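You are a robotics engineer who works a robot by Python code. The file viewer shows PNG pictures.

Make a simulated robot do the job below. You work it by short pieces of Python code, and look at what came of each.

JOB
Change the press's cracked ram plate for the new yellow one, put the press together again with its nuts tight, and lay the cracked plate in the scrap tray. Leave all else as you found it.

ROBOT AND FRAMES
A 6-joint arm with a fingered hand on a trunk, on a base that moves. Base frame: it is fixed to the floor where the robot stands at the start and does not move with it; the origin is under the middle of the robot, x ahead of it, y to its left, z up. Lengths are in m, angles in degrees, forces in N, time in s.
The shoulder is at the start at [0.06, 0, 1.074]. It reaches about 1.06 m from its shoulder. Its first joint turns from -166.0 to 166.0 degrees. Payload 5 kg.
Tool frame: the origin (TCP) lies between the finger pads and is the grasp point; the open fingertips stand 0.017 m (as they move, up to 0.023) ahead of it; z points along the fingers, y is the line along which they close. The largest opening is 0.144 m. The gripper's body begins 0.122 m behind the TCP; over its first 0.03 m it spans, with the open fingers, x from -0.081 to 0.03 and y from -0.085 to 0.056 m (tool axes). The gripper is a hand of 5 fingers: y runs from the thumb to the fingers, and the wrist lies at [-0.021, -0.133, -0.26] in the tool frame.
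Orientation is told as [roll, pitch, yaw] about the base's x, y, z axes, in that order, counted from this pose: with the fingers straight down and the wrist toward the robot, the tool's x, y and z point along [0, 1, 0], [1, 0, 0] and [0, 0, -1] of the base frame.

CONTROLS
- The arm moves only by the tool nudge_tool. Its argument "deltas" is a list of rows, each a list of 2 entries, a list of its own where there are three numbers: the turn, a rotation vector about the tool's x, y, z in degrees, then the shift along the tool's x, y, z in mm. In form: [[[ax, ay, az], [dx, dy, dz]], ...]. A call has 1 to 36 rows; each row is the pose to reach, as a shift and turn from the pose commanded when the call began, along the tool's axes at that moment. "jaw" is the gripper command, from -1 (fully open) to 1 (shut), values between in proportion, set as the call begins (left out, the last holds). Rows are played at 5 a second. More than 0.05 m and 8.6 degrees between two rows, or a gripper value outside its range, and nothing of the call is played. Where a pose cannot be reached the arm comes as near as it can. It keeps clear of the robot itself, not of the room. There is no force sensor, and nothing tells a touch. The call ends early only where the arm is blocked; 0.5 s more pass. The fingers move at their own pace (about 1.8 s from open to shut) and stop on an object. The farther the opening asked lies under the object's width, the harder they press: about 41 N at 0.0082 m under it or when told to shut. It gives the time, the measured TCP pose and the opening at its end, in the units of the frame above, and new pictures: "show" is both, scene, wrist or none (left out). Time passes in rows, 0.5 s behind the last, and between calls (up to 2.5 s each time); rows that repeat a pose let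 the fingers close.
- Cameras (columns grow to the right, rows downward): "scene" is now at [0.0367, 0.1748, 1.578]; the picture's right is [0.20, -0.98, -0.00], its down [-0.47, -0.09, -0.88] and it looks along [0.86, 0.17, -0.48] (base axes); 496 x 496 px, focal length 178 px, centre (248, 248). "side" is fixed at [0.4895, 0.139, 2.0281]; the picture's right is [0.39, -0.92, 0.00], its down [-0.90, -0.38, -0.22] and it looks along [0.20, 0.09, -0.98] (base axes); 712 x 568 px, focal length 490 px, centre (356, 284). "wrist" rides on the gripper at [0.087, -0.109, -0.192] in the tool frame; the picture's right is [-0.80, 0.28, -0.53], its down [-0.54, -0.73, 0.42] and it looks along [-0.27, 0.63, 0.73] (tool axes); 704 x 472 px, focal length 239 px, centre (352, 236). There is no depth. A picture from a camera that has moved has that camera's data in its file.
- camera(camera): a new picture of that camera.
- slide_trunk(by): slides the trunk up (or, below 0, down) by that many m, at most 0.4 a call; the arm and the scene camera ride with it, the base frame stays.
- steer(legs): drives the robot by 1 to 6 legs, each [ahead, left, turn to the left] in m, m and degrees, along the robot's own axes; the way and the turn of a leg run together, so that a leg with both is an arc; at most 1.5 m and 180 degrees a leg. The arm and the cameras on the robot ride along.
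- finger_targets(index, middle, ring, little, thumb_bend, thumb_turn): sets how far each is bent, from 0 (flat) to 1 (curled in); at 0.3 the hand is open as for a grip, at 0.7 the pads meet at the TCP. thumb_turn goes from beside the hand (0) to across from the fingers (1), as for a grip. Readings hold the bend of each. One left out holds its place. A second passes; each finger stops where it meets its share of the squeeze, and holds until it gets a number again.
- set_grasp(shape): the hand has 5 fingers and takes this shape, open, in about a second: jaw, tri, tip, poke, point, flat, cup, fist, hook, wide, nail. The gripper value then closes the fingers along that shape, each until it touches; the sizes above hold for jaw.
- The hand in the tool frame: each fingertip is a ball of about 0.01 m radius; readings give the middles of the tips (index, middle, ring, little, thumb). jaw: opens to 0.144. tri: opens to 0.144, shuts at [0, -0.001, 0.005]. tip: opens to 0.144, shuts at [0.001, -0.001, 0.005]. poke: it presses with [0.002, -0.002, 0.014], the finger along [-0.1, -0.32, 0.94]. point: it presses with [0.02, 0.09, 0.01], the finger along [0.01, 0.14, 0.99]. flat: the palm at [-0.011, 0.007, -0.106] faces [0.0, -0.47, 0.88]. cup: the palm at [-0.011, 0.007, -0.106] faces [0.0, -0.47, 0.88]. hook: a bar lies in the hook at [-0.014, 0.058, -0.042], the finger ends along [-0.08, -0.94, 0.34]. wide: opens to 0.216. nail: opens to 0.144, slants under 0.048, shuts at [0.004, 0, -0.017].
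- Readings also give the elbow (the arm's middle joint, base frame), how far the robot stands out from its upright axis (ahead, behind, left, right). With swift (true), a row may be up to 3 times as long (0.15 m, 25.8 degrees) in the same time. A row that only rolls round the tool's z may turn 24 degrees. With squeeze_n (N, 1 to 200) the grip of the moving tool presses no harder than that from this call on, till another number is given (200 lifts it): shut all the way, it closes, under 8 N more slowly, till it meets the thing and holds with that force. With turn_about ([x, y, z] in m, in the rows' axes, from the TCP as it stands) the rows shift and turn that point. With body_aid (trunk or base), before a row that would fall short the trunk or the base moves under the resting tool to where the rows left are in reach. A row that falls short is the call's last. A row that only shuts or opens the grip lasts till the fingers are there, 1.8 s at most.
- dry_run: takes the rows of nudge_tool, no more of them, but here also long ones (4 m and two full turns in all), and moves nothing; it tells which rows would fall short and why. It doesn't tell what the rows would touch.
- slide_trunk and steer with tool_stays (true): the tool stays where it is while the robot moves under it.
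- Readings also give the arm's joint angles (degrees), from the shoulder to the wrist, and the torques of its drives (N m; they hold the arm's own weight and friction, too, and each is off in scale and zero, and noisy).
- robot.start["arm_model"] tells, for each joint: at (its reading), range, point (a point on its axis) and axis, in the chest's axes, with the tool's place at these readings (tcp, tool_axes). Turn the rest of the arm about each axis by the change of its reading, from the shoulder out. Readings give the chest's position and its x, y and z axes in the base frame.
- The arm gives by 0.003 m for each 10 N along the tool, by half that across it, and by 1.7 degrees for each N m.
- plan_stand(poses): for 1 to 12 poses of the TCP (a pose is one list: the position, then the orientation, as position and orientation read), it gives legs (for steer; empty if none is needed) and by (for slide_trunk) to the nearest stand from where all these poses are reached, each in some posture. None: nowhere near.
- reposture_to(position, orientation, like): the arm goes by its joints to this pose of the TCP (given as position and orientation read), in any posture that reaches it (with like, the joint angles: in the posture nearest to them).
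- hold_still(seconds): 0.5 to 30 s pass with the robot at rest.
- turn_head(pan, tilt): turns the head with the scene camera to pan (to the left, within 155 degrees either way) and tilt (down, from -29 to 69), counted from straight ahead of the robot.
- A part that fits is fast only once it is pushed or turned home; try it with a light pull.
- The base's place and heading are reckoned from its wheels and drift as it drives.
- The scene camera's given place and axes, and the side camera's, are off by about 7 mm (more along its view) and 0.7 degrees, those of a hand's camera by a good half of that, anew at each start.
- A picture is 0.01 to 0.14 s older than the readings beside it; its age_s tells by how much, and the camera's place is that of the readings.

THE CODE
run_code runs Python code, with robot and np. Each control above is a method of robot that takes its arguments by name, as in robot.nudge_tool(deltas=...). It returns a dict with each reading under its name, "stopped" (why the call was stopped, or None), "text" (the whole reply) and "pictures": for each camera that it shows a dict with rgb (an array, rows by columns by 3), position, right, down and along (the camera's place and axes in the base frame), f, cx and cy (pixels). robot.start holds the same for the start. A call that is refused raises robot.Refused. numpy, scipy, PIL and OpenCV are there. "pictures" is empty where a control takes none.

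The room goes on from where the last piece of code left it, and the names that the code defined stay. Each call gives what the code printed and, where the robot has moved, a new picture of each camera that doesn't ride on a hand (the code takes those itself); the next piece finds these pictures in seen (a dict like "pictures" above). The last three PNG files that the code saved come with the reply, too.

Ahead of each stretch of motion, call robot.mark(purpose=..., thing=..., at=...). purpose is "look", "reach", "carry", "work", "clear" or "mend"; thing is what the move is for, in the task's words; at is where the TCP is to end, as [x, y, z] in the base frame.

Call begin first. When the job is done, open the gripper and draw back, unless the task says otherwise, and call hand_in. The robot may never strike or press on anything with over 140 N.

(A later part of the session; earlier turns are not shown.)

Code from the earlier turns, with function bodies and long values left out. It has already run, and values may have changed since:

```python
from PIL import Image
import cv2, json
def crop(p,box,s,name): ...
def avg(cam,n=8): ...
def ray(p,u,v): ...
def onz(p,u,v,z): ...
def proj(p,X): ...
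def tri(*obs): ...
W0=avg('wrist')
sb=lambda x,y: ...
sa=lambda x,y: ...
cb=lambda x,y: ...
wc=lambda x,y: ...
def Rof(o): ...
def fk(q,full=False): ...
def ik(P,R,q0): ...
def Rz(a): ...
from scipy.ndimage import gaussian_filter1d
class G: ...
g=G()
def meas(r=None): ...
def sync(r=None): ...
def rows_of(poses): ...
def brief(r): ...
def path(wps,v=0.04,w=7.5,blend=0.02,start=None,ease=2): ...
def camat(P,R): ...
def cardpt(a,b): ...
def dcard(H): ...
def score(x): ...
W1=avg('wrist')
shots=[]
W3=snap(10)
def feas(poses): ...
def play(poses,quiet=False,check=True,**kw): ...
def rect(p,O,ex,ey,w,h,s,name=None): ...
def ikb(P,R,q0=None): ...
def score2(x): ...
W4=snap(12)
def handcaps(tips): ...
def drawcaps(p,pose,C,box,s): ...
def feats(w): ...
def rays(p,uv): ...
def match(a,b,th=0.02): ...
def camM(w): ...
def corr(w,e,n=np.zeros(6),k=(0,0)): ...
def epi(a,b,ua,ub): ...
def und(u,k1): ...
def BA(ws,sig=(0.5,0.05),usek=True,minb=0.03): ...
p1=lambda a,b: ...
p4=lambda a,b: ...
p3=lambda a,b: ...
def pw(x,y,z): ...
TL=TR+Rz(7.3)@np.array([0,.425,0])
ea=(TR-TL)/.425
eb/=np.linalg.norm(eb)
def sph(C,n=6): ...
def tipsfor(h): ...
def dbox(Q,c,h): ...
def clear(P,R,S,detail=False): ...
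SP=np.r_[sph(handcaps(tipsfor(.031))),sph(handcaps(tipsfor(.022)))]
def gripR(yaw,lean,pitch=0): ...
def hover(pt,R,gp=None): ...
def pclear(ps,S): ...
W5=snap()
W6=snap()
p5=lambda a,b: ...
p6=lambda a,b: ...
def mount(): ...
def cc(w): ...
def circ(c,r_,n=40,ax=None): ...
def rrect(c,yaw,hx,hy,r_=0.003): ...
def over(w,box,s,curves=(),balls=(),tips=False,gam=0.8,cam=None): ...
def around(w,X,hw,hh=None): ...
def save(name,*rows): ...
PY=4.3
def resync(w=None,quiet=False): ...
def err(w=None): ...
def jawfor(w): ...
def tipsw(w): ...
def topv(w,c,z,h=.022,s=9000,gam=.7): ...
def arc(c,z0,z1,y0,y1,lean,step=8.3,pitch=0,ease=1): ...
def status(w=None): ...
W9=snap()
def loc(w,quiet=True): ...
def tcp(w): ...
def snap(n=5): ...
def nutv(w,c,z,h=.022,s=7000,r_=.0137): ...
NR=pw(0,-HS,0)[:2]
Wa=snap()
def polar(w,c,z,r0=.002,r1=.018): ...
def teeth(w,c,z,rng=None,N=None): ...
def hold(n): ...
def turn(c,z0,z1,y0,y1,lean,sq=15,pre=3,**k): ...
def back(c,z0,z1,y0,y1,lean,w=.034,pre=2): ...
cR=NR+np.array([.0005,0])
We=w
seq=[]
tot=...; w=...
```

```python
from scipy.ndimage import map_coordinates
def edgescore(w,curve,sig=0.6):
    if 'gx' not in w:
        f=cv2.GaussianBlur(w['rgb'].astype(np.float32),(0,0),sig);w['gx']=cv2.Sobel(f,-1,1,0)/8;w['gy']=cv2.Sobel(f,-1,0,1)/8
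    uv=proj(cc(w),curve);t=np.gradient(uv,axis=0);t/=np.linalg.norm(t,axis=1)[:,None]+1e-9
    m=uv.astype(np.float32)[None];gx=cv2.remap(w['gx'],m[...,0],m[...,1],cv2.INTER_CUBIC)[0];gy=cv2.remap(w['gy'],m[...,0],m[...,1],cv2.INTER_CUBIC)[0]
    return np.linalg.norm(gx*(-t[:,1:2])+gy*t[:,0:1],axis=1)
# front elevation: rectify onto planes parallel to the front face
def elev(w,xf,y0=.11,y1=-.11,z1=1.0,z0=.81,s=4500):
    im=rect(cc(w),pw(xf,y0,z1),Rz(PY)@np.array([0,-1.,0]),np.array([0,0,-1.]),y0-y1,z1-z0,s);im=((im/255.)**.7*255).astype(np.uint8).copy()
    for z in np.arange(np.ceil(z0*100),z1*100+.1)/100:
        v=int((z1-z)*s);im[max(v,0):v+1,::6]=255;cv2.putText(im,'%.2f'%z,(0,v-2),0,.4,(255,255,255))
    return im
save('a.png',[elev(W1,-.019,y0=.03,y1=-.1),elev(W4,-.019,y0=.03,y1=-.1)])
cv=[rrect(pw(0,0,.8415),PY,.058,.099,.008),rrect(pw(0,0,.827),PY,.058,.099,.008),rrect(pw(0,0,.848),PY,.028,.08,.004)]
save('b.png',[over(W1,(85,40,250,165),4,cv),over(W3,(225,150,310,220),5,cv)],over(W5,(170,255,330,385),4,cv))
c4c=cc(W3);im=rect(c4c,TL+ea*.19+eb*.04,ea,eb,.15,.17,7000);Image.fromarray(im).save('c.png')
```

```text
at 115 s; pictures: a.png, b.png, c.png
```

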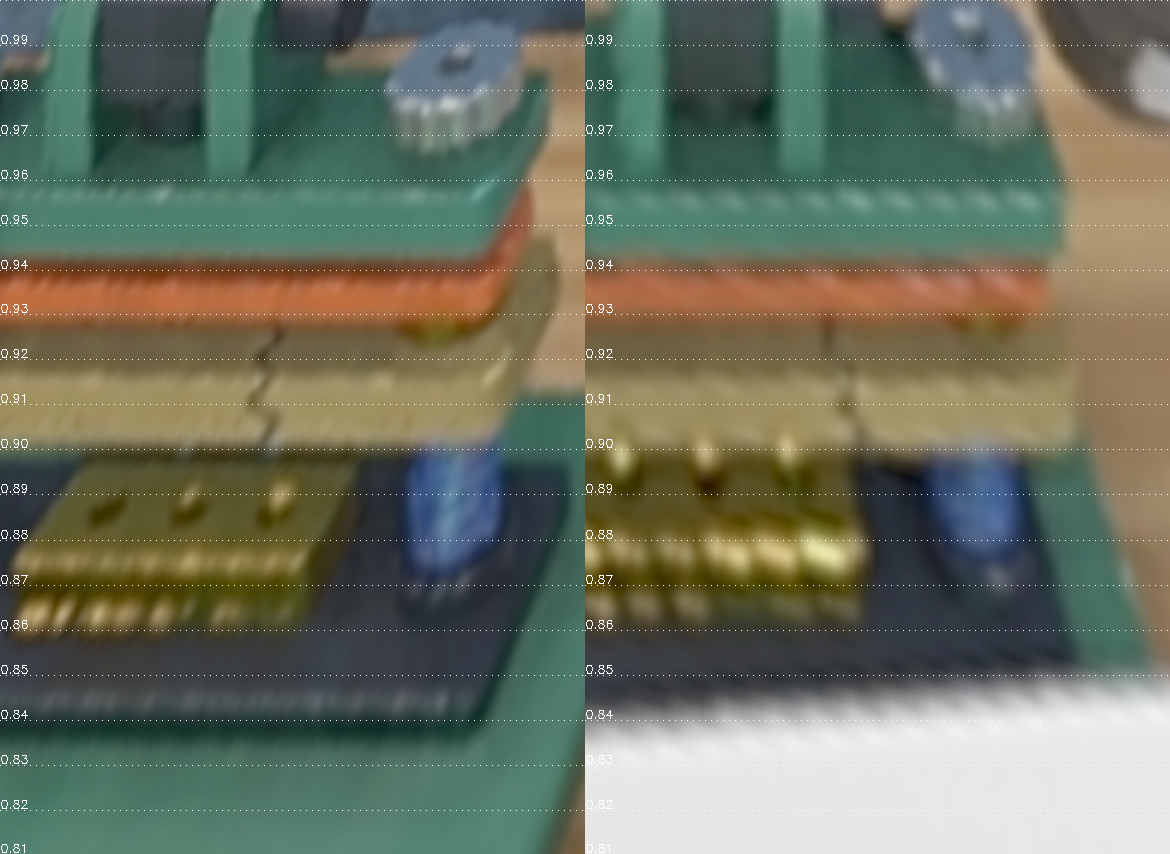

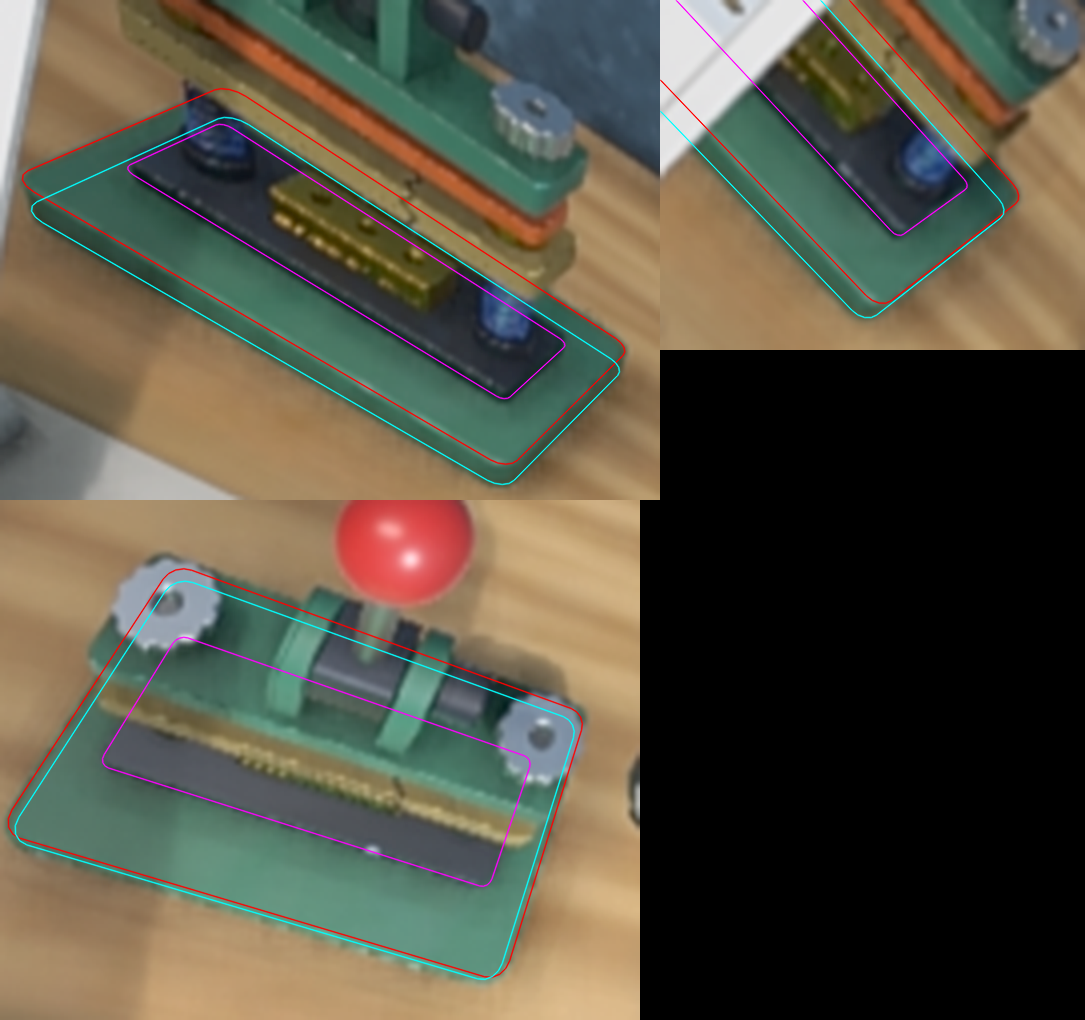

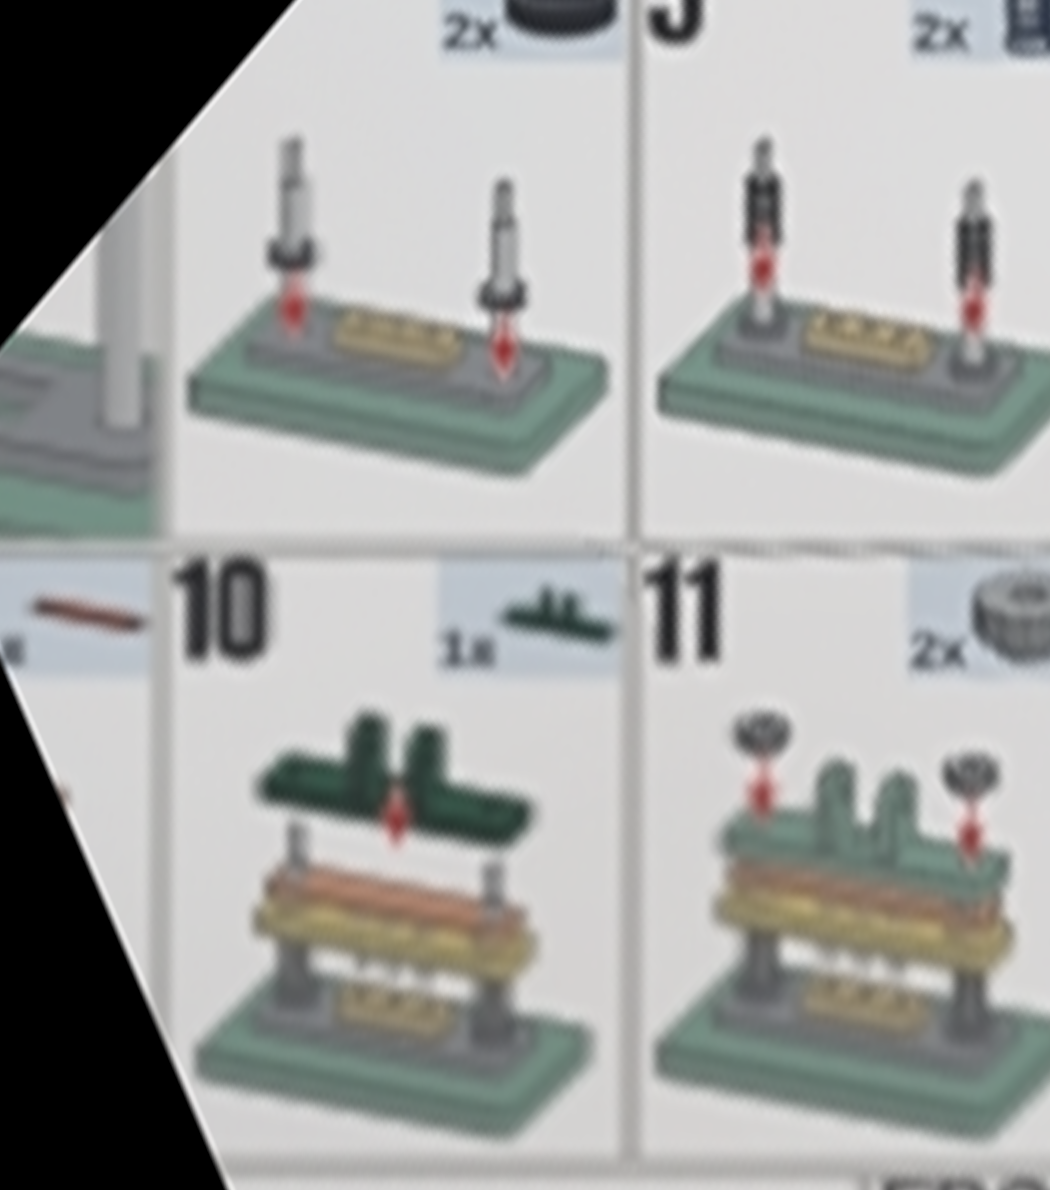

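```python
def nutz(w,c,z0=.968,z1=.99):
    d=np.array(c)-cc(w)['position'][:2];a0=np.arctan2(d[1],d[0])
    zs=np.arange(z0,z1,.0001);sc=[]
    im=w['rgb'].astype(np.float32);cm=cc(w)
    a=np.radians(np.arange(0,360,4.))
    def samp(r_,z):
        uv=proj(cm,np.c_[c[0]+r_*np.cos(a),c[1]+r_*np.sin(a),np.full(len(a),z)]).astype(np.float32)[None]
        return cv2.remap(im,uv[...,0],uv[...,1],cv2.INTER_LINEAR)[0]
    for z in zs:
        i=np.r_[samp(.0115,z),samp(.009,z)];ref=np.median(i,0)
        like=lambda x:np.exp(-((x-ref)**2).sum(1)/(2*14**2))
        sc.append(like(samp(.0125,z)).mean()+like(samp(.0115,z)).mean()+like(samp(.007,z)).mean()-like(samp(.0148,z)).mean()-like(samp(.0158,z)).mean()-like(samp(.0035,z)).mean())
    sc=gaussian_filter1d(np.array(sc),4);return round(zs[sc.argmax()],4)
print([nutz(w,NR) for w in shots[2:]])
def loops(c,z0,z1,n,R,tips,dirn=1,amin=-65,amax=42,Rr=.023,step=24):
    """brush the rim: index on its side, thumb on the other; angles about tool yaw; amax on the left(+), amin on the right(-)"""
    ti,tt=R@np.array(tips[0]),R@np.array(tips[4]);mid=(ti+tt)/2;d=ti-tt;a0=np.arctan2(d[1],d[0]);out=[]
    k=int(np.ceil((amax-amin)/step));A=np.radians(np.linspace(amin,amax,k+1))
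    e=lambda a:np.array([np.cos(a0+a),np.sin(a0+a)])
    I=[np.array(c)+Rr*e(a)-ti[:2] for a in A];T=[np.array(c)+Rr*e(np.pi-a)-tt[:2] for a in A[::-1]]
    L=I+[(I[-1]+T[0])/2]+T+[(T[-1]+I[0])/2]
    if dirn<0: L=L[:-1][::-1]+L[-1:]
    pts=[L[-1]]+L*n
    return [(np.r_[p,z0+(z1-z0)*i/len(pts)-mid[2]],R) for i,p in enumerate(pts)]
back(cR,.9712,.9718,42,0,10,w=.038,pre=1);Wf=snap();status();print(nutz(Wf,NR))
ps=loops(cR,.9715,.9725,2,g.R,g.r['fingertips']);print(len(ps),[(np.round((p[0]-g.P)*1000)[:2]) for p in ps[:16]])
S28=sph(handcaps(g.r['fingertips']));print(pclear(ps,S28))
```

```text
[np.float64(0.9713), np.float64(0.9731), np.float64(0.9726), np.float64(0.9723), np.float64(0.9725), np.float64(0.9726), np.float64(0.9722), np.float64(0.9724), np.float64(0.9726), np.float64(0.9751), np.float64(0.9733), np.float64(0.9724), np.float64(0.9734), np.float64(0.9738), np.float64(0.9738), np.float64(0.9749), np.float64(0.9742), np.float64(0.9772), np.float64(0.9754), np.float64(0.9757), np.float64(0.9761), np.float64(0.9755), np.float64(0.978), np.float64(0.979)]
err [-0.72  1.01  0.83] [-0.33  0.07 -0.1 ] tips [0.0007, 0.0301, 0.0063] [0.0006, -0.0312, 0.0036] mid [0.8947 0.3383 0.9732] dz -2.7 gap 61.4 ang 0.4 tq [0.55, -33.45, -0.41, -24.82, 0.92, -1.51, -0.12]
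0.9757
29 [array([  1., -21.]), array([-20., -23.]), array([-13., -17.]), array([ -9., -10.]), array([-8., -1.]), array([-10.,   7.]), array([-15.,  14.]), array([-2., 15.]), array([12., 16.]), array([8., 9.]), array([7., 0.]), array([10., -8.]), array([ 15., -15.]), array([ 22., -19.]), array([  1., -21.]), array([-20., -23.])]
(22, (np.float64(0.006075422832666506), 'pin', np.int64(18)))
at 117 s; pictures: scene, side
```

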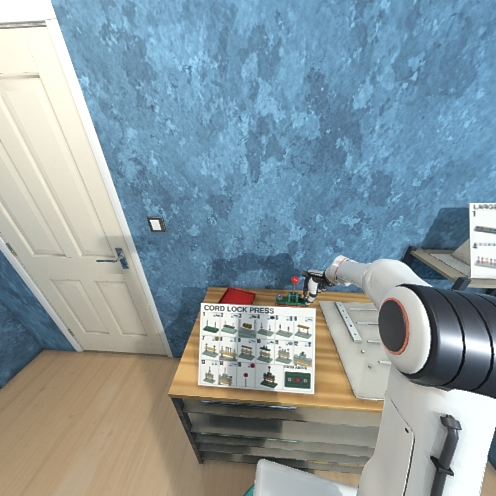

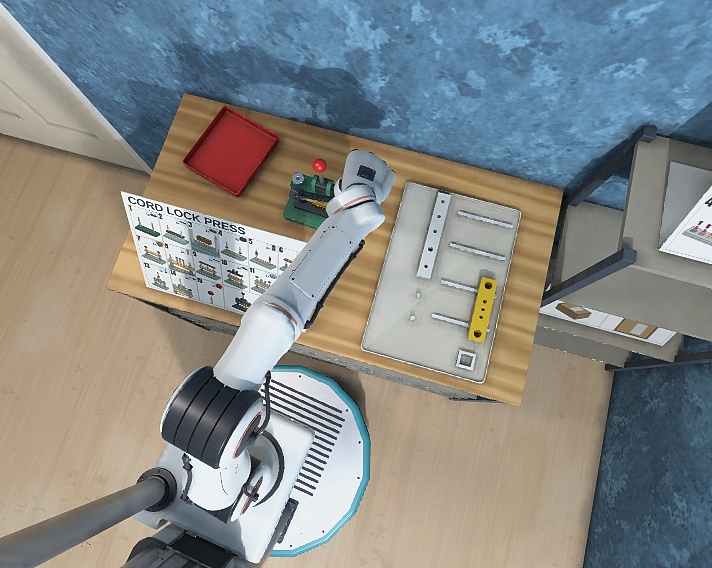

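```python
ctr=lambda c,z,yaw,lean: hover([*c,z],gripR(yaw,lean))
cR=NR+np.array([.0006,-.0004])
ps=loops(cR,.9715,.9725,2,g.R,g.r['fingertips'],amin=-56,amax=42,Rr=.0228)+[ctr(cR,.9725,0,10)]
play(ps);Wg=snap();status();print(nutz(Wg,NR))
cvp=[rrect(pw(0,0,.9575),PY,.019,.078)]
save('a.png',[nutv(w,NR,.976) for w in (Wf,Wg)]+[nutv(w,NR,.978) for w in (Wf,Wg)],[over(w,around(w,pw(0,-.04,.968),60),5,cvp) for w in (Wf,Wg)])
```

```text
t 123.3 pos [0.8968 0.3372 0.9783] ori [9.6, 0.0, 4.1] w 0.0393 err mm [0.6 1.7 0.4] deg [-0.4 -0.  -0.2] stop None
err [-0.16  1.66  0.31] [-0.43  0.05 -0.16] tips [0.0003, 0.029, 0.0062] [0.0005, -0.0297, 0.0045] mid [0.8956 0.3384 0.973 ] dz -1.8 gap 58.7 ang -0.1 tq [0.82, -32.11, -0.13, -24.78, 0.82, -1.28, -0.13]
0.9759
at 123 s; pictures: scene, side, a.png
```

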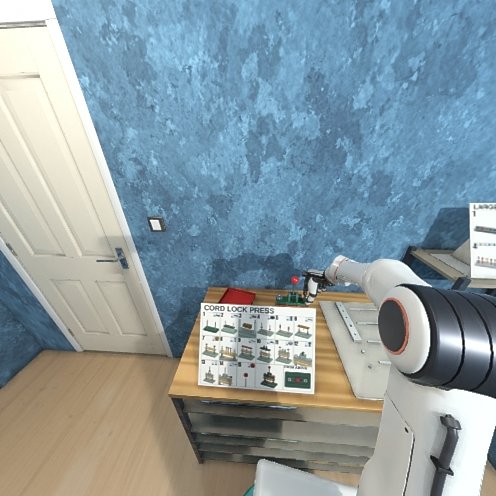

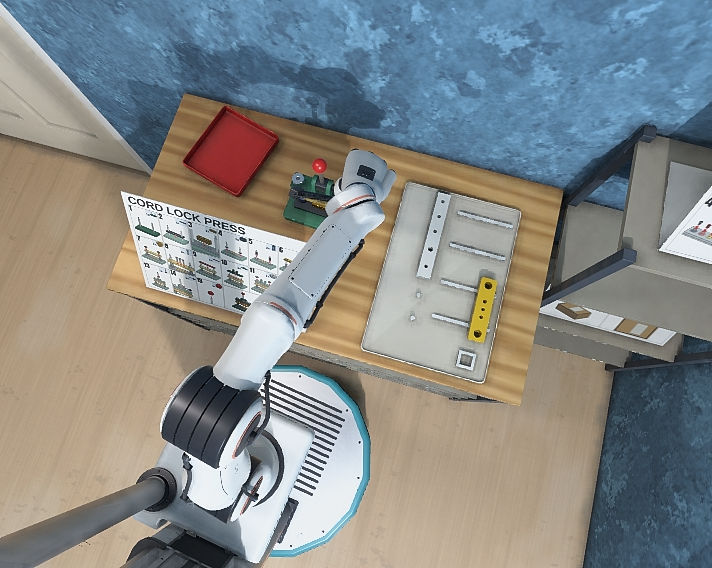

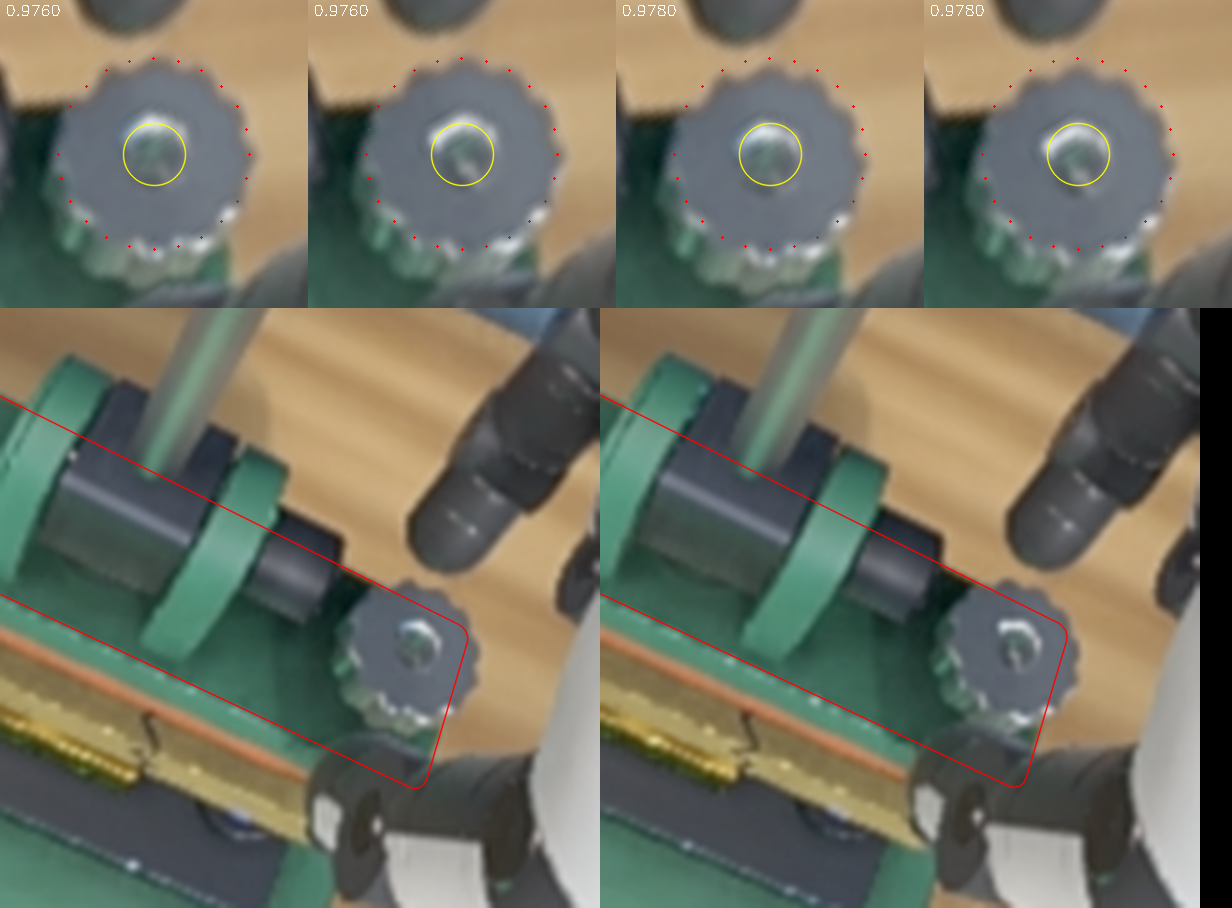

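```python
cR=NR+np.array([.0003,-.001])
ps=loops(cR,.9715,.9725,2,g.R,g.r['fingertips'],amin=-56,amax=42,Rr=.0208)+[ctr(cR,.9725,0,10)]
play(ps);Wh=snap();status();print(nutz(Wh,NR))
save('a.png',[nutv(w,NR,.976) for w in (Wg,Wh)]+[nutv(w,NR,.978) for w in (Wg,Wh)],[over(w,around(w,pw(0,-.04,.968),60),4,cvp) for w in (Wg,Wh)])
```

```text
t 129.7 pos [0.8956 0.3348 0.9781] ori [9.6, 0.0, 4.1] w 0.0355 err mm [-0.3 -0.1  0.2] deg [-0.4 -0.  -0.2] stop None
err [-0.08  1.38  1.9 ] [-0.45  0.01 -0.15] tips [0.0007, 0.0279, 0.006] [0.0007, -0.0301, 0.0058] mid [0.8946 0.3379 0.9741] dz -0.2 gap 58.0 ang -0.1 tq [-0.37, -32.17, -0.77, -24.76, 0.78, -1.31, -0.13]
0.9768
at 130 s; pictures: scene, side, a.png
```

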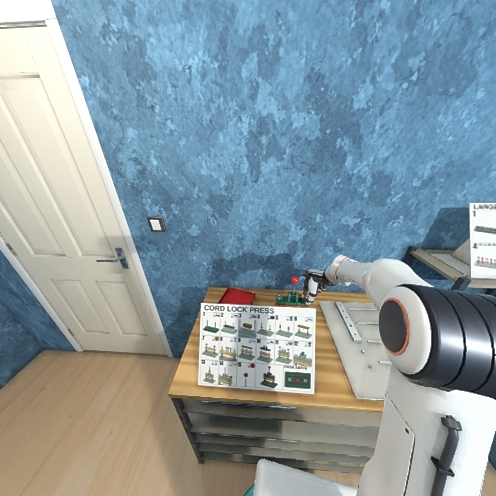

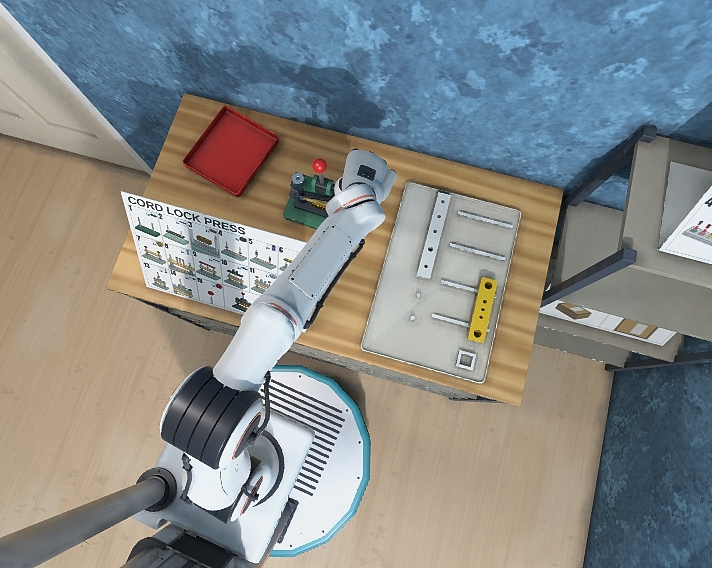

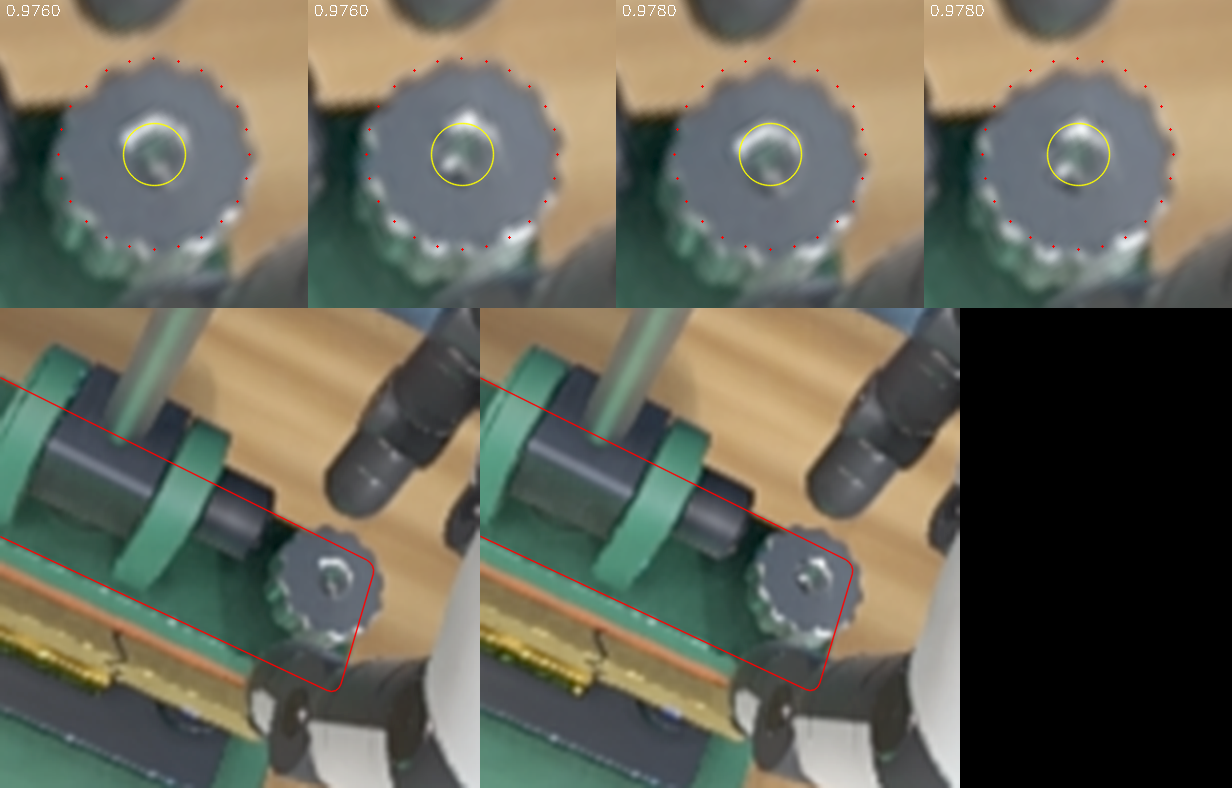

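```python
def shift(wa,wb,c,z,h,mask=None,s=3000):
    A=cv2.cvtColor(topv(wa,c,z,h,s),cv2.COLOR_RGB2GRAY).astype(np.float32);B=cv2.cvtColor(topv(wb,c,z,h,s),cv2.COLOR_RGB2GRAY).astype(np.float32)
    A=np.minimum(A,175);B=np.minimum(B,175)
    M=np.eye(2,3,dtype=np.float32);cc_,M=cv2.findTransformECC(A,B,M,cv2.MOTION_TRANSLATION,(3,100,1e-5),mask,5)
    return np.array([-M[1,2],-M[0,2]])/s
def rise(wa,wb,c,z,ref):
    d=shift(wa,wb,c,z,.015)-shift(wa,wb,ref[:2],ref[2],.014)
    v=np.r_[c,z]-cc(wb)['position'];u=v[:2]/-v[2]
    return round(1000*d@u/(u@u),2)
refR=pw(0,-.018,.99)
print(rise(Wf,Wg,NR,.976,refR),rise(Wg,Wh,NR,.976,refR))
ps=loops(cR,.9720,.9730,2,g.R,g.r['fingertips'],amin=-56,amax=42,Rr=.0198)+[ctr(cR,.9730,0,10)]
play(ps);Wi=snap();status();print(nutz(Wi,NR),rise(Wh,Wi,NR,.977,refR),rise(Wf,Wi,NR,.977,refR))
save('a.png',[nutv(w,NR,.978) for w in (Wg,Wh,Wi)]+[over(w,around(w,pw(0,-.05,.968),38),4,cvp) for w in (Wi,)])
```

```text
-0.06 -0.04
t 136.2 pos [0.895  0.3352 0.9794] ori [9.6, 0.0, 4.1] w 0.0373 err mm [-0.9  0.3  1. ] deg [-0.4 -0.  -0.2] stop None
err [-0.89  1.17  0.92] [-0.44  0.11 -0.15] tips [0.0013, 0.0292, 0.0065] [0.0002, -0.032, 0.0039] mid [0.8935 0.3376 0.9743] dz -2.5 gap 61.3 ang 1.3 tq [1.18, -32.26, -0.22, -24.71, 0.98, -1.32, -0.08]
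0.9767 0.14 0.3
at 136 s; pictures: scene, side, a.png
```

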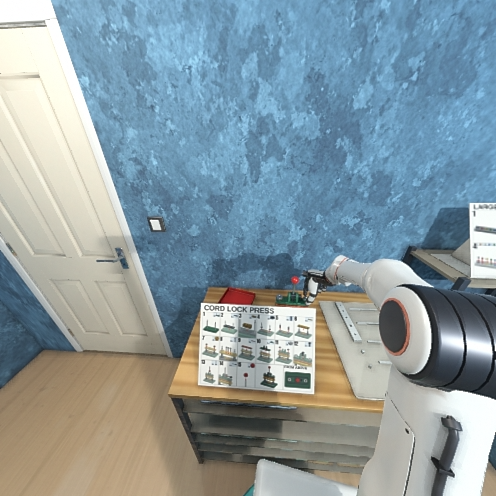

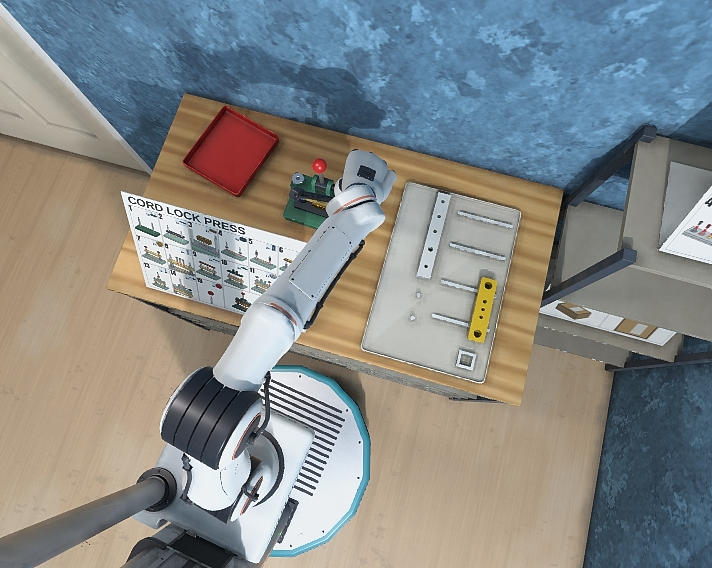

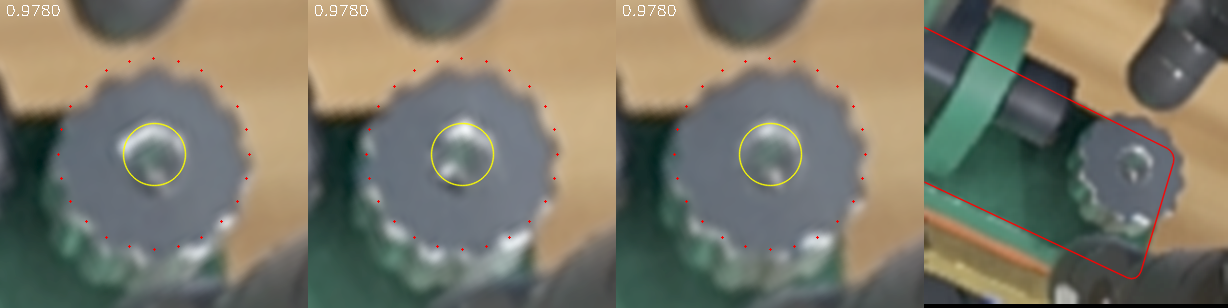

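```python
cR=NR+np.array([.0007,-.0007])
turn(cR,.9705,.9745,0,30,10,pre=4);Wj=snap();status();print(nutz(Wj,NR))
save('a.png',[nutv(Wj,NR,z) for z in (.976,.978,.980)]+[over(Wj,around(Wj,pw(0,-.05,.968),38),4,cvp)])
```

```text
err [-1.43  1.32 -1.93] [-0.6  -0.13 -0.17] tips [-0.0001, 0.0212, 0.0057] [-0.0008, -0.022, 0.0041] mid [0.8947 0.3373 0.973 ] dz -1.6 gap 43.2 ang 31.1 tq [1.24, -43.01, -0.65, -29.5, 2.77, 0.56, 0.05]
0.9767
at 138 s; pictures: scene, side, a.png
```

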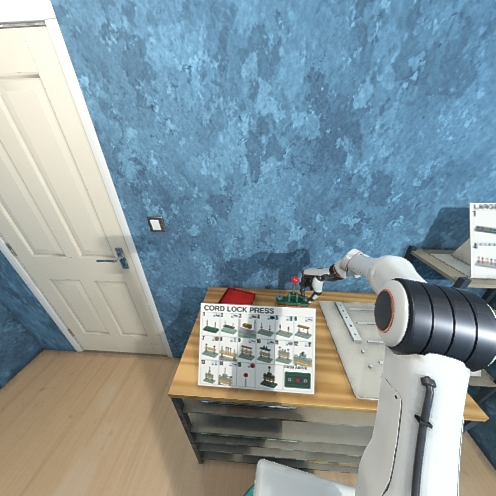

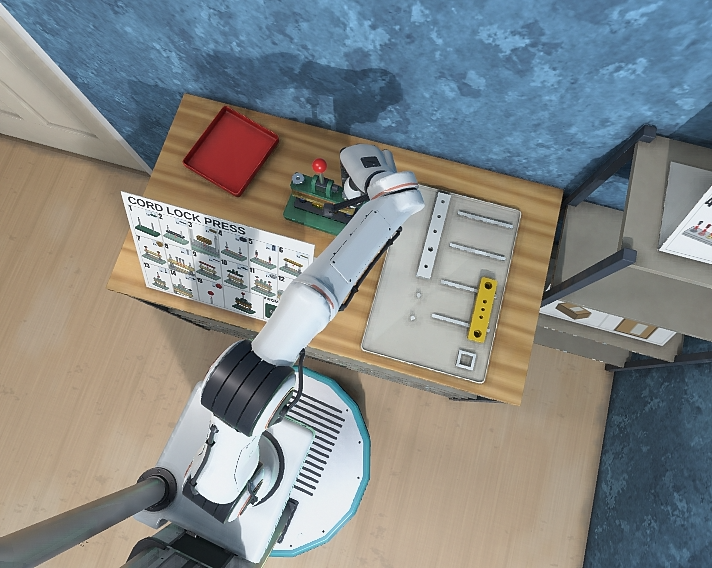

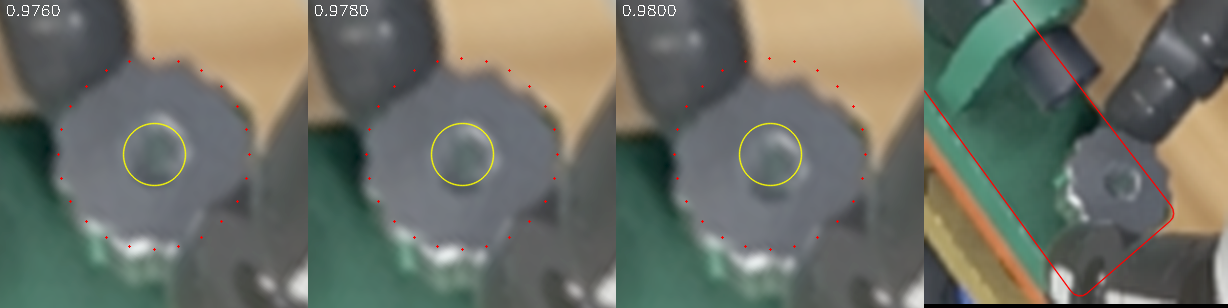

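```python
back(cR,.9735,.9725,30,0,10,w=.038,pre=1);w0=snap();status()
cR=NR+np.array([.0005,-.0008])
ti=g.R@np.array(g.r['fingertips'][0]);Rl=g.R.copy();zt=g.P[2]
ip=lambda a,Rr:(np.r_[cR+Rr*np.array([np.cos(np.radians(a+PY)),np.sin(np.radians(a+PY))])-ti[:2],zt],Rl)
seq=[w0]
for ps in ([ip(-30,.03),ip(-35,.024),ip(-25,.0198)],[ip(-18,.0198)],[ip(0,.0198),ip(20,.0198)]):
    play(ps,quiet=True);w=snap();status();t=tipsw(w)[0][:2]-NR;print('  R %.1f az %.1f'%(np.linalg.norm(t)*1000,np.degrees(np.arctan2(t[1],t[0]))-PY));seq.append(w)
save('a.png',[nutv(w,NR,.9767) for w in seq])
```

```text
err [-0.09  0.86  0.8 ] [-0.38  0.03  0.07] tips [-0.0004, 0.0302, 0.0062] [0.0002, -0.0308, 0.0043] mid [0.8958 0.3368 0.9735] dz -2.0 gap 61.0 ang -0.2 tq [0.03, -33.45, -0.24, -24.6, 0.9, -1.45, -0.04]
err [ 0.12 -0.5   1.01] [-0.57 -0.11 -0.08] tips [-0.0013, 0.0323, 0.0064] [0.0002, -0.0308, 0.0043] mid [0.8843 0.3262 0.9735] dz -2.2 gap 63.2 ang -1.1 tq [-1.89, -33.02, -0.68, -22.43, 1.19, -0.43, 0.04]
  R 23.2 az -27.4
err [ 0.34 -0.93  1.41] [-0.59 -0.08 -0.11] tips [-0.0001, 0.0312, 0.0058] [0.0002, -0.0308, 0.0043] mid [0.8847 0.3286 0.9743] dz -1.5 gap 62.0 ang -0.2 tq [-1.74, -31.86, -0.41, -22.35, 1.17, -0.01, -0.04]
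  R 22.0 az -20.8
err [1.37 0.02 1.34] [-0.63 -0.23  0.01] tips [-0.0004, 0.0307, 0.006] [0.0002, -0.0308, 0.0043] mid [0.8843 0.3422 0.9741] dz -1.6 gap 61.5 ang -0.3 tq [0.8, -30.96, -0.43, -19.87, 0.53, 0.07, -0.19]
  R 21.7 az 15.4
at 143 s; pictures: scene, side, a.png
```

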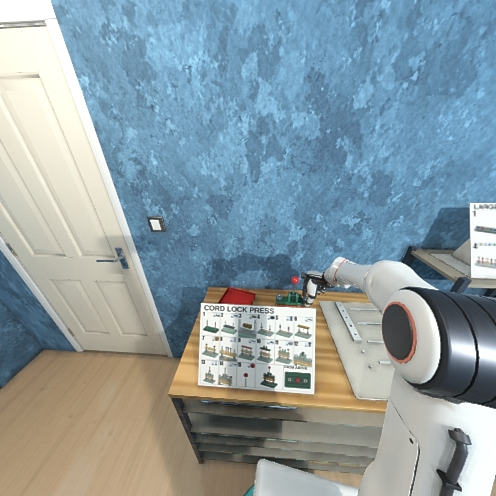

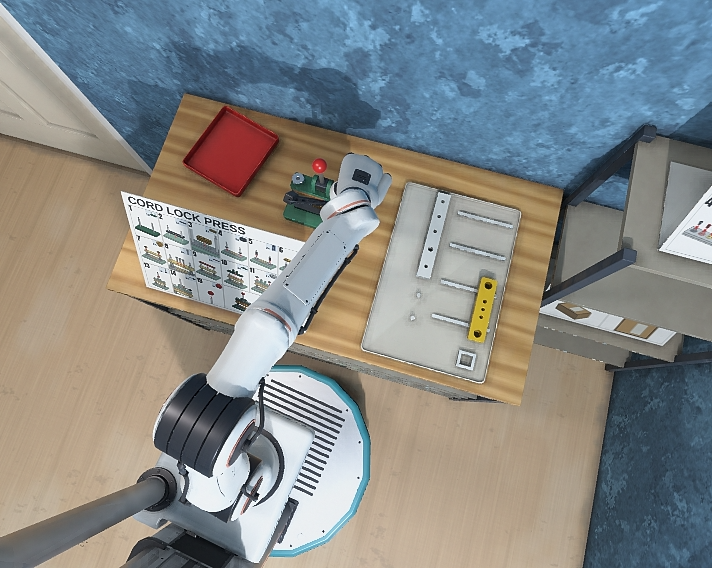

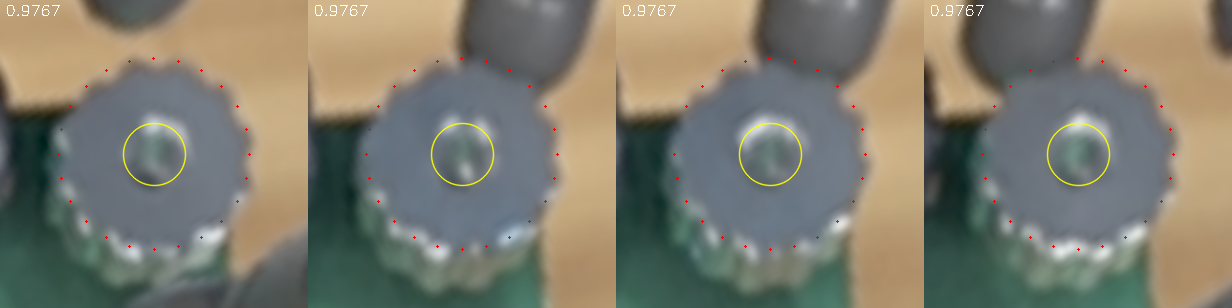

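```python
cR=NR+np.array([.0005,-.0007]);seq=[]
play([ctr(cR,.9725,-3,10)]+arc(cR,.9725,.9715,-3,-42,10),quiet=True)
for k in range(4):
    turn(cR,.9715,.9755,-42,42,10);w=snap();status();seq.append(w);print(nutz(w,NR))
    if err()[0][2]>-.2 and w['r']['joint torques'][1]>-40.5: break
    if k<3: back(cR,.9742,.9715,42,-42,10,pre=1)
save('a.png',[nutv(w,NR,.977) for w in seq],[over(w,around(w,[*NR,.968],38),4) for w in seq])
```

```text
err [-0.24  0.68 -0.96] [-0.59 -0.35  0.23] tips [-0.0003, 0.0212, 0.0056] [-0.0003, -0.0223, 0.004] mid [0.8956 0.3368 0.9751] dz -1.7 gap 43.5 ang 42.6 tq [0.1, -42.24, -0.2, -27.0, 2.57, 1.19, 0.17]
0.9796
err [-1.09  1.17 -1.59] [-0.35 -0.28  0.18] tips [0.0009, 0.0206, 0.0052] [-0.0001, -0.0226, 0.0034] mid [0.894  0.3374 0.9751] dz -1.7 gap 43.2 ang 43.9 tq [1.14, -42.24, -0.68, -26.79, 2.52, 0.98, 0.12]
0.9802
err [-0.47  1.01 -1.15] [-0.34 -0.24  0.04] tips [0.0015, 0.0216, 0.0054] [0.0004, -0.023, 0.004] mid [0.8944 0.3379 0.9752] dz -1.3 gap 44.6 ang 43.7 tq [1.72, -41.74, -0.61, -25.81, 2.55, 1.15, 0.12]
0.9785
err [-1.26  1.49  0.79] [-0.28 -0.27  0.03] tips [0.0009, 0.0188, 0.0052] [0.0004, -0.0211, 0.0044] mid [0.8935 0.3379 0.977 ] dz -0.7 gap 39.9 ang 42.9 tq [0.86, -37.76, -0.53, -23.56, 2.02, 0.52, 0.0]
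0.9822
at 170 s; pictures: scene, side, a.png
```

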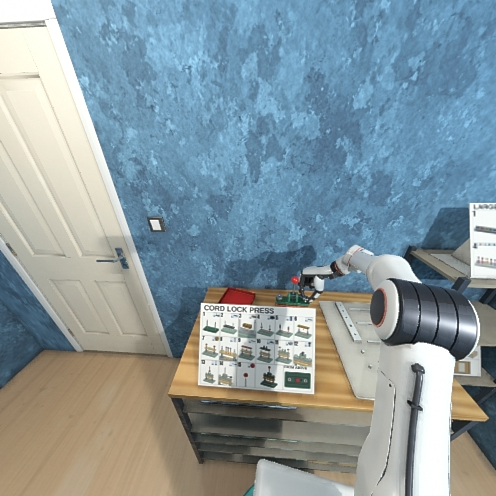

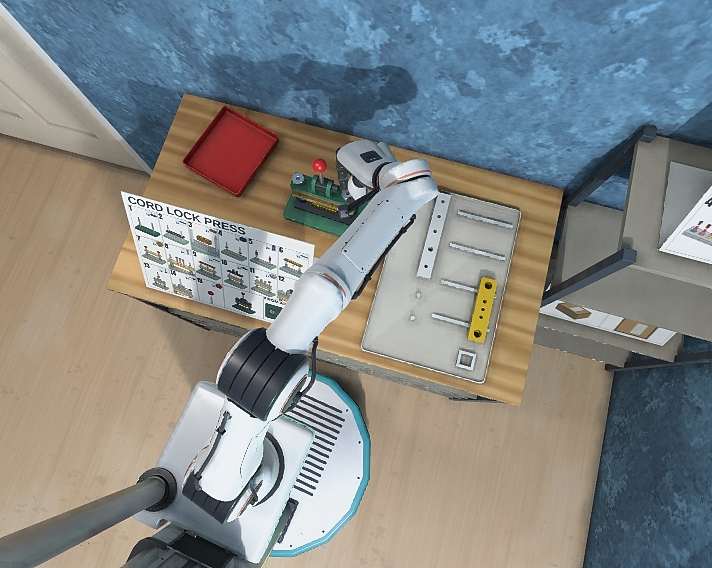

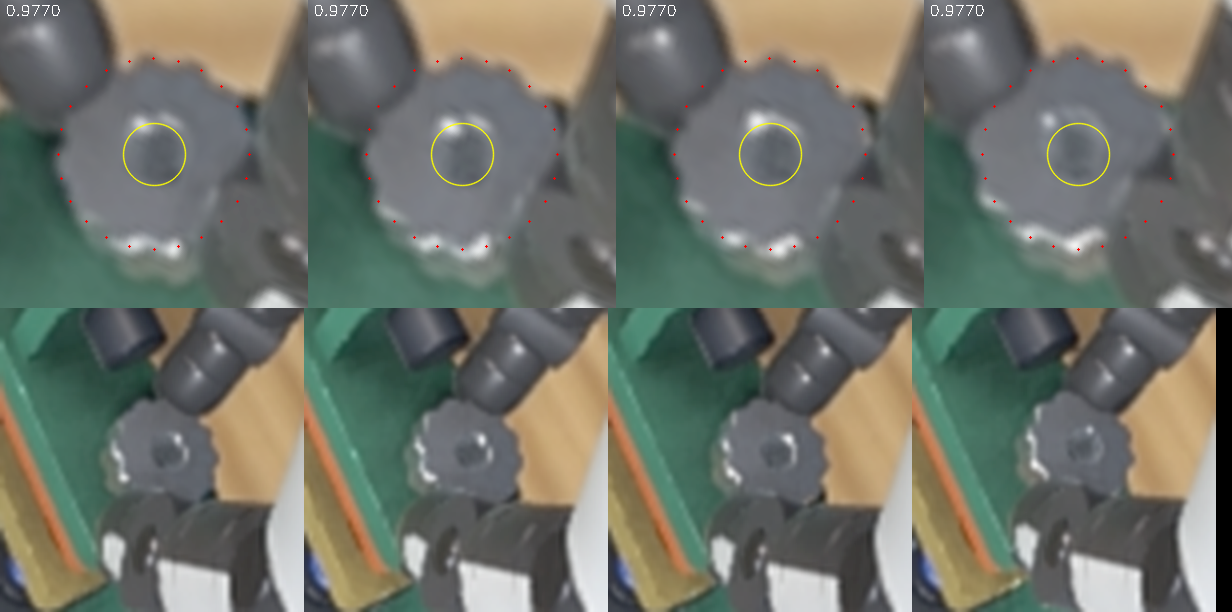

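```python
nutRpark=np.array([0.92,0.258])
robot.mark(purpose='carry',thing='right nut',at=[0.92,0.258,0.842])
P0=g.P.copy()
ps=path([(P0+[0,0,.022],g.R),hover([*(NR+[.004,-.025]),1.003],gripR(30,10))],v=0.012,blend=.006)
print(pclear(ps,SP))
play(ps);Wk=snap();status()
t=tipsw(Wk).mean(0)
save('a.png',over(Wk,around(Wk,t,70),7,[circ(t+[0,0,.003],.0137)],tips=True))
```

```text
(1, (np.float64(0.0047254992573285675), 'pin', np.int64(24)))
t 172.0 pos [0.9003 0.3114 1.009 ] ori [10.0, 0.1, 34.3] w 0.0228 err mm [ 0.3 -0.2  0.6] deg [-0.1  0.1  0. ] stop None
err [-0.64  1.53  1.19] [-0.14  0.16 -0.05] tips [0.0009, 0.0188, 0.0052] [0.0004, -0.0211, 0.0044] mid [0.8976 0.3137 1.0049] dz -0.9 gap 39.9 ang 30.9 tq [-0.08, -36.58, -0.68, -24.71, 1.78, 0.15, -0.07]
at 172 s; pictures: scene, side, a.png
```

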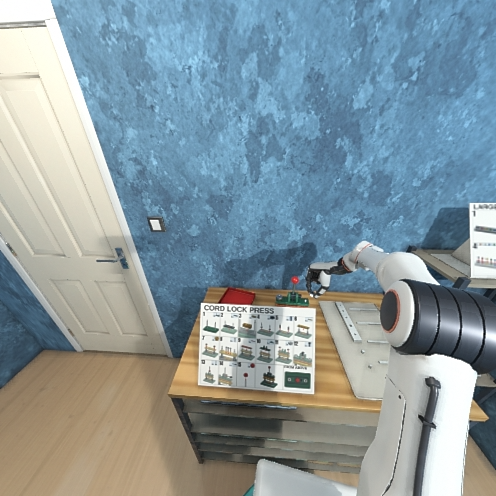

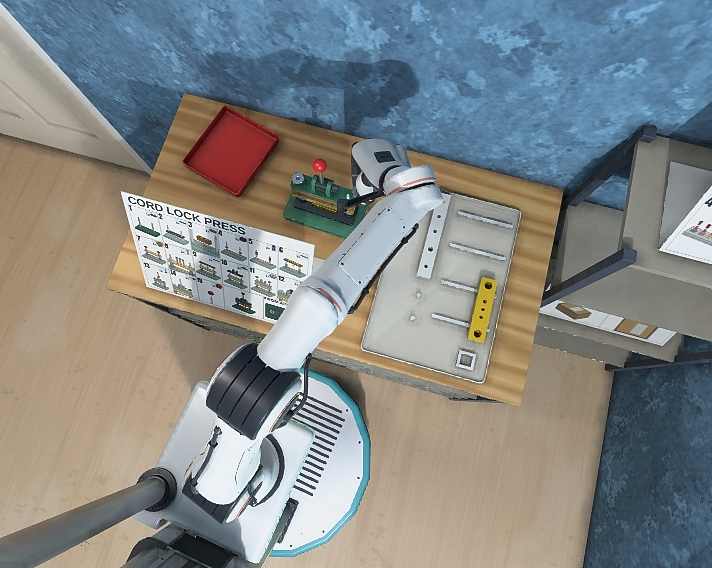

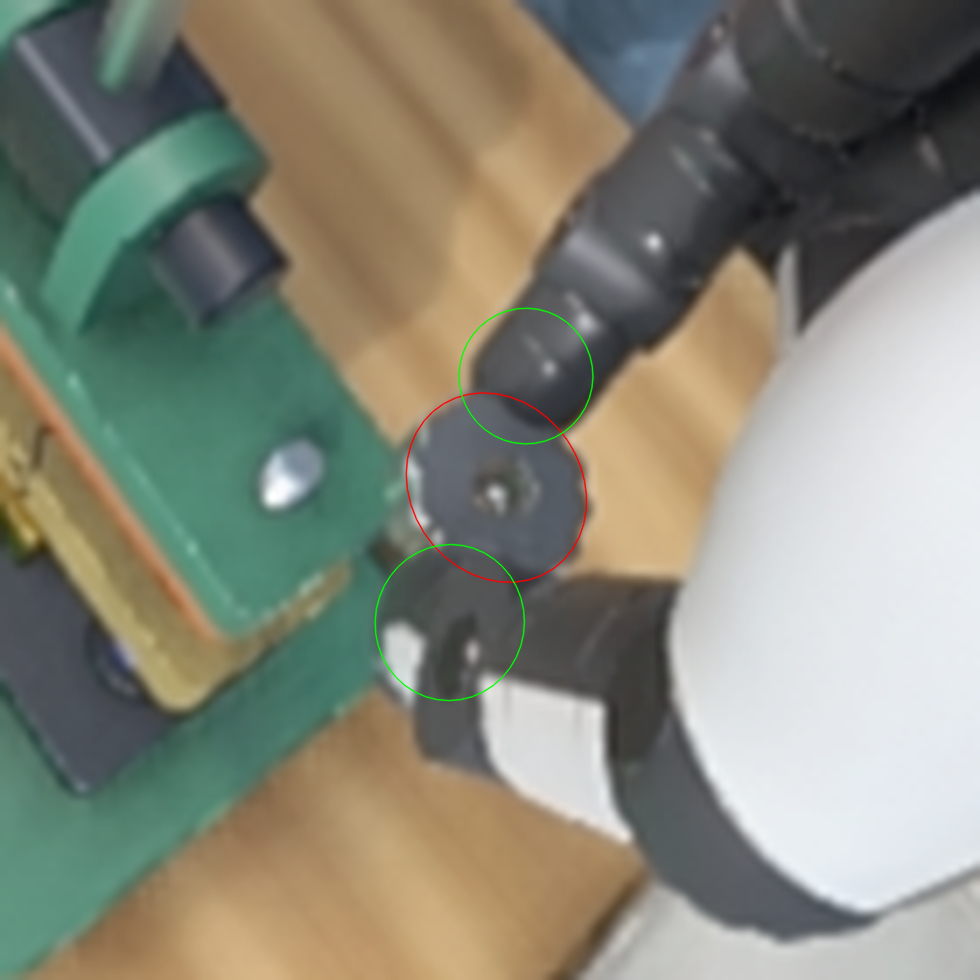

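```python
def planez(wa,wb,c,h,z0,z1,s=1500):
    zs=np.arange(z0,z1,.0005);sc=[]
    for z in zs:
        A,B=[cv2.cvtColor(topv(w,c,z,h,s,1),cv2.COLOR_RGB2GRAY).astype(np.float32) for w in (wa,wb)]
        A,B=[cv2.GaussianBlur(x,(0,0),1)-cv2.GaussianBlur(x,(0,0),8) for x in (A,B)]
        sc.append((A*B).sum()/np.sqrt((A*A).sum()*(B*B).sum()+1e-9))
    return round(zs[np.argmax(sc)],4),round(float(max(sc)),2)
print(planez(W1,W5,(.80,.26),.03,.81,.84),planez(W3,W5,(.80,.26),.03,.81,.84),planez(W1,W0,(.68,.25),.03,.81,.84),planez(W1,W3,(.68,.25),.03,.81,.84),planez(W3,W4,(.66,.26),.03,.81,.84),planez(W5,W6,(1.04,.4),.04,.81,.84),planez(W4,W5,(1.04,.45),.04,.81,.84))
ZT=.826
ps=path([hover([*(nutRpark+[-.002,.005]),.96],gripR(15,10)),hover([*nutRpark,ZT+.022],gripR(10,10))],v=0.035,blend=.02)
print(pclear(ps,SP[SP[:,2]<-.02]))
play(ps);Wl=snap();status()
save('a.png',over(Wl,around(Wl,tipsw(Wl).mean(0),120),4))
```

```text
(np.float64(0.823), 0.92) (np.float64(0.823), 0.92) (np.float64(0.8185), 0.97) (np.float64(0.8295), 0.99) (np.float64(0.8395), 0.37) (np.float64(0.8295), 0.28) (np.float64(0.819), 0.14)
(7, (np.float64(0.025781745851267145), 'table', np.int64(22)))
t 174.0 pos [0.9207 0.2557 0.8545] ori [9.7, 0.1, 14.0] w 0.0228 err mm [-0.6 -1.3  1.1] deg [-0.3  0.  -0.3] stop None
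err [ 0.21 -0.72  1.93] [-0.25  0.03 -0.19] tips [0.0009, 0.0188, 0.0052] [0.0004, -0.0211, 0.0044] mid [0.92   0.2574 0.8507] dz -0.8 gap 39.9 ang 10.7 tq [0.21, -39.44, -0.77, -21.67, 1.26, -0.16, -0.02]
at 174 s; pictures: scene, side, a.png
```

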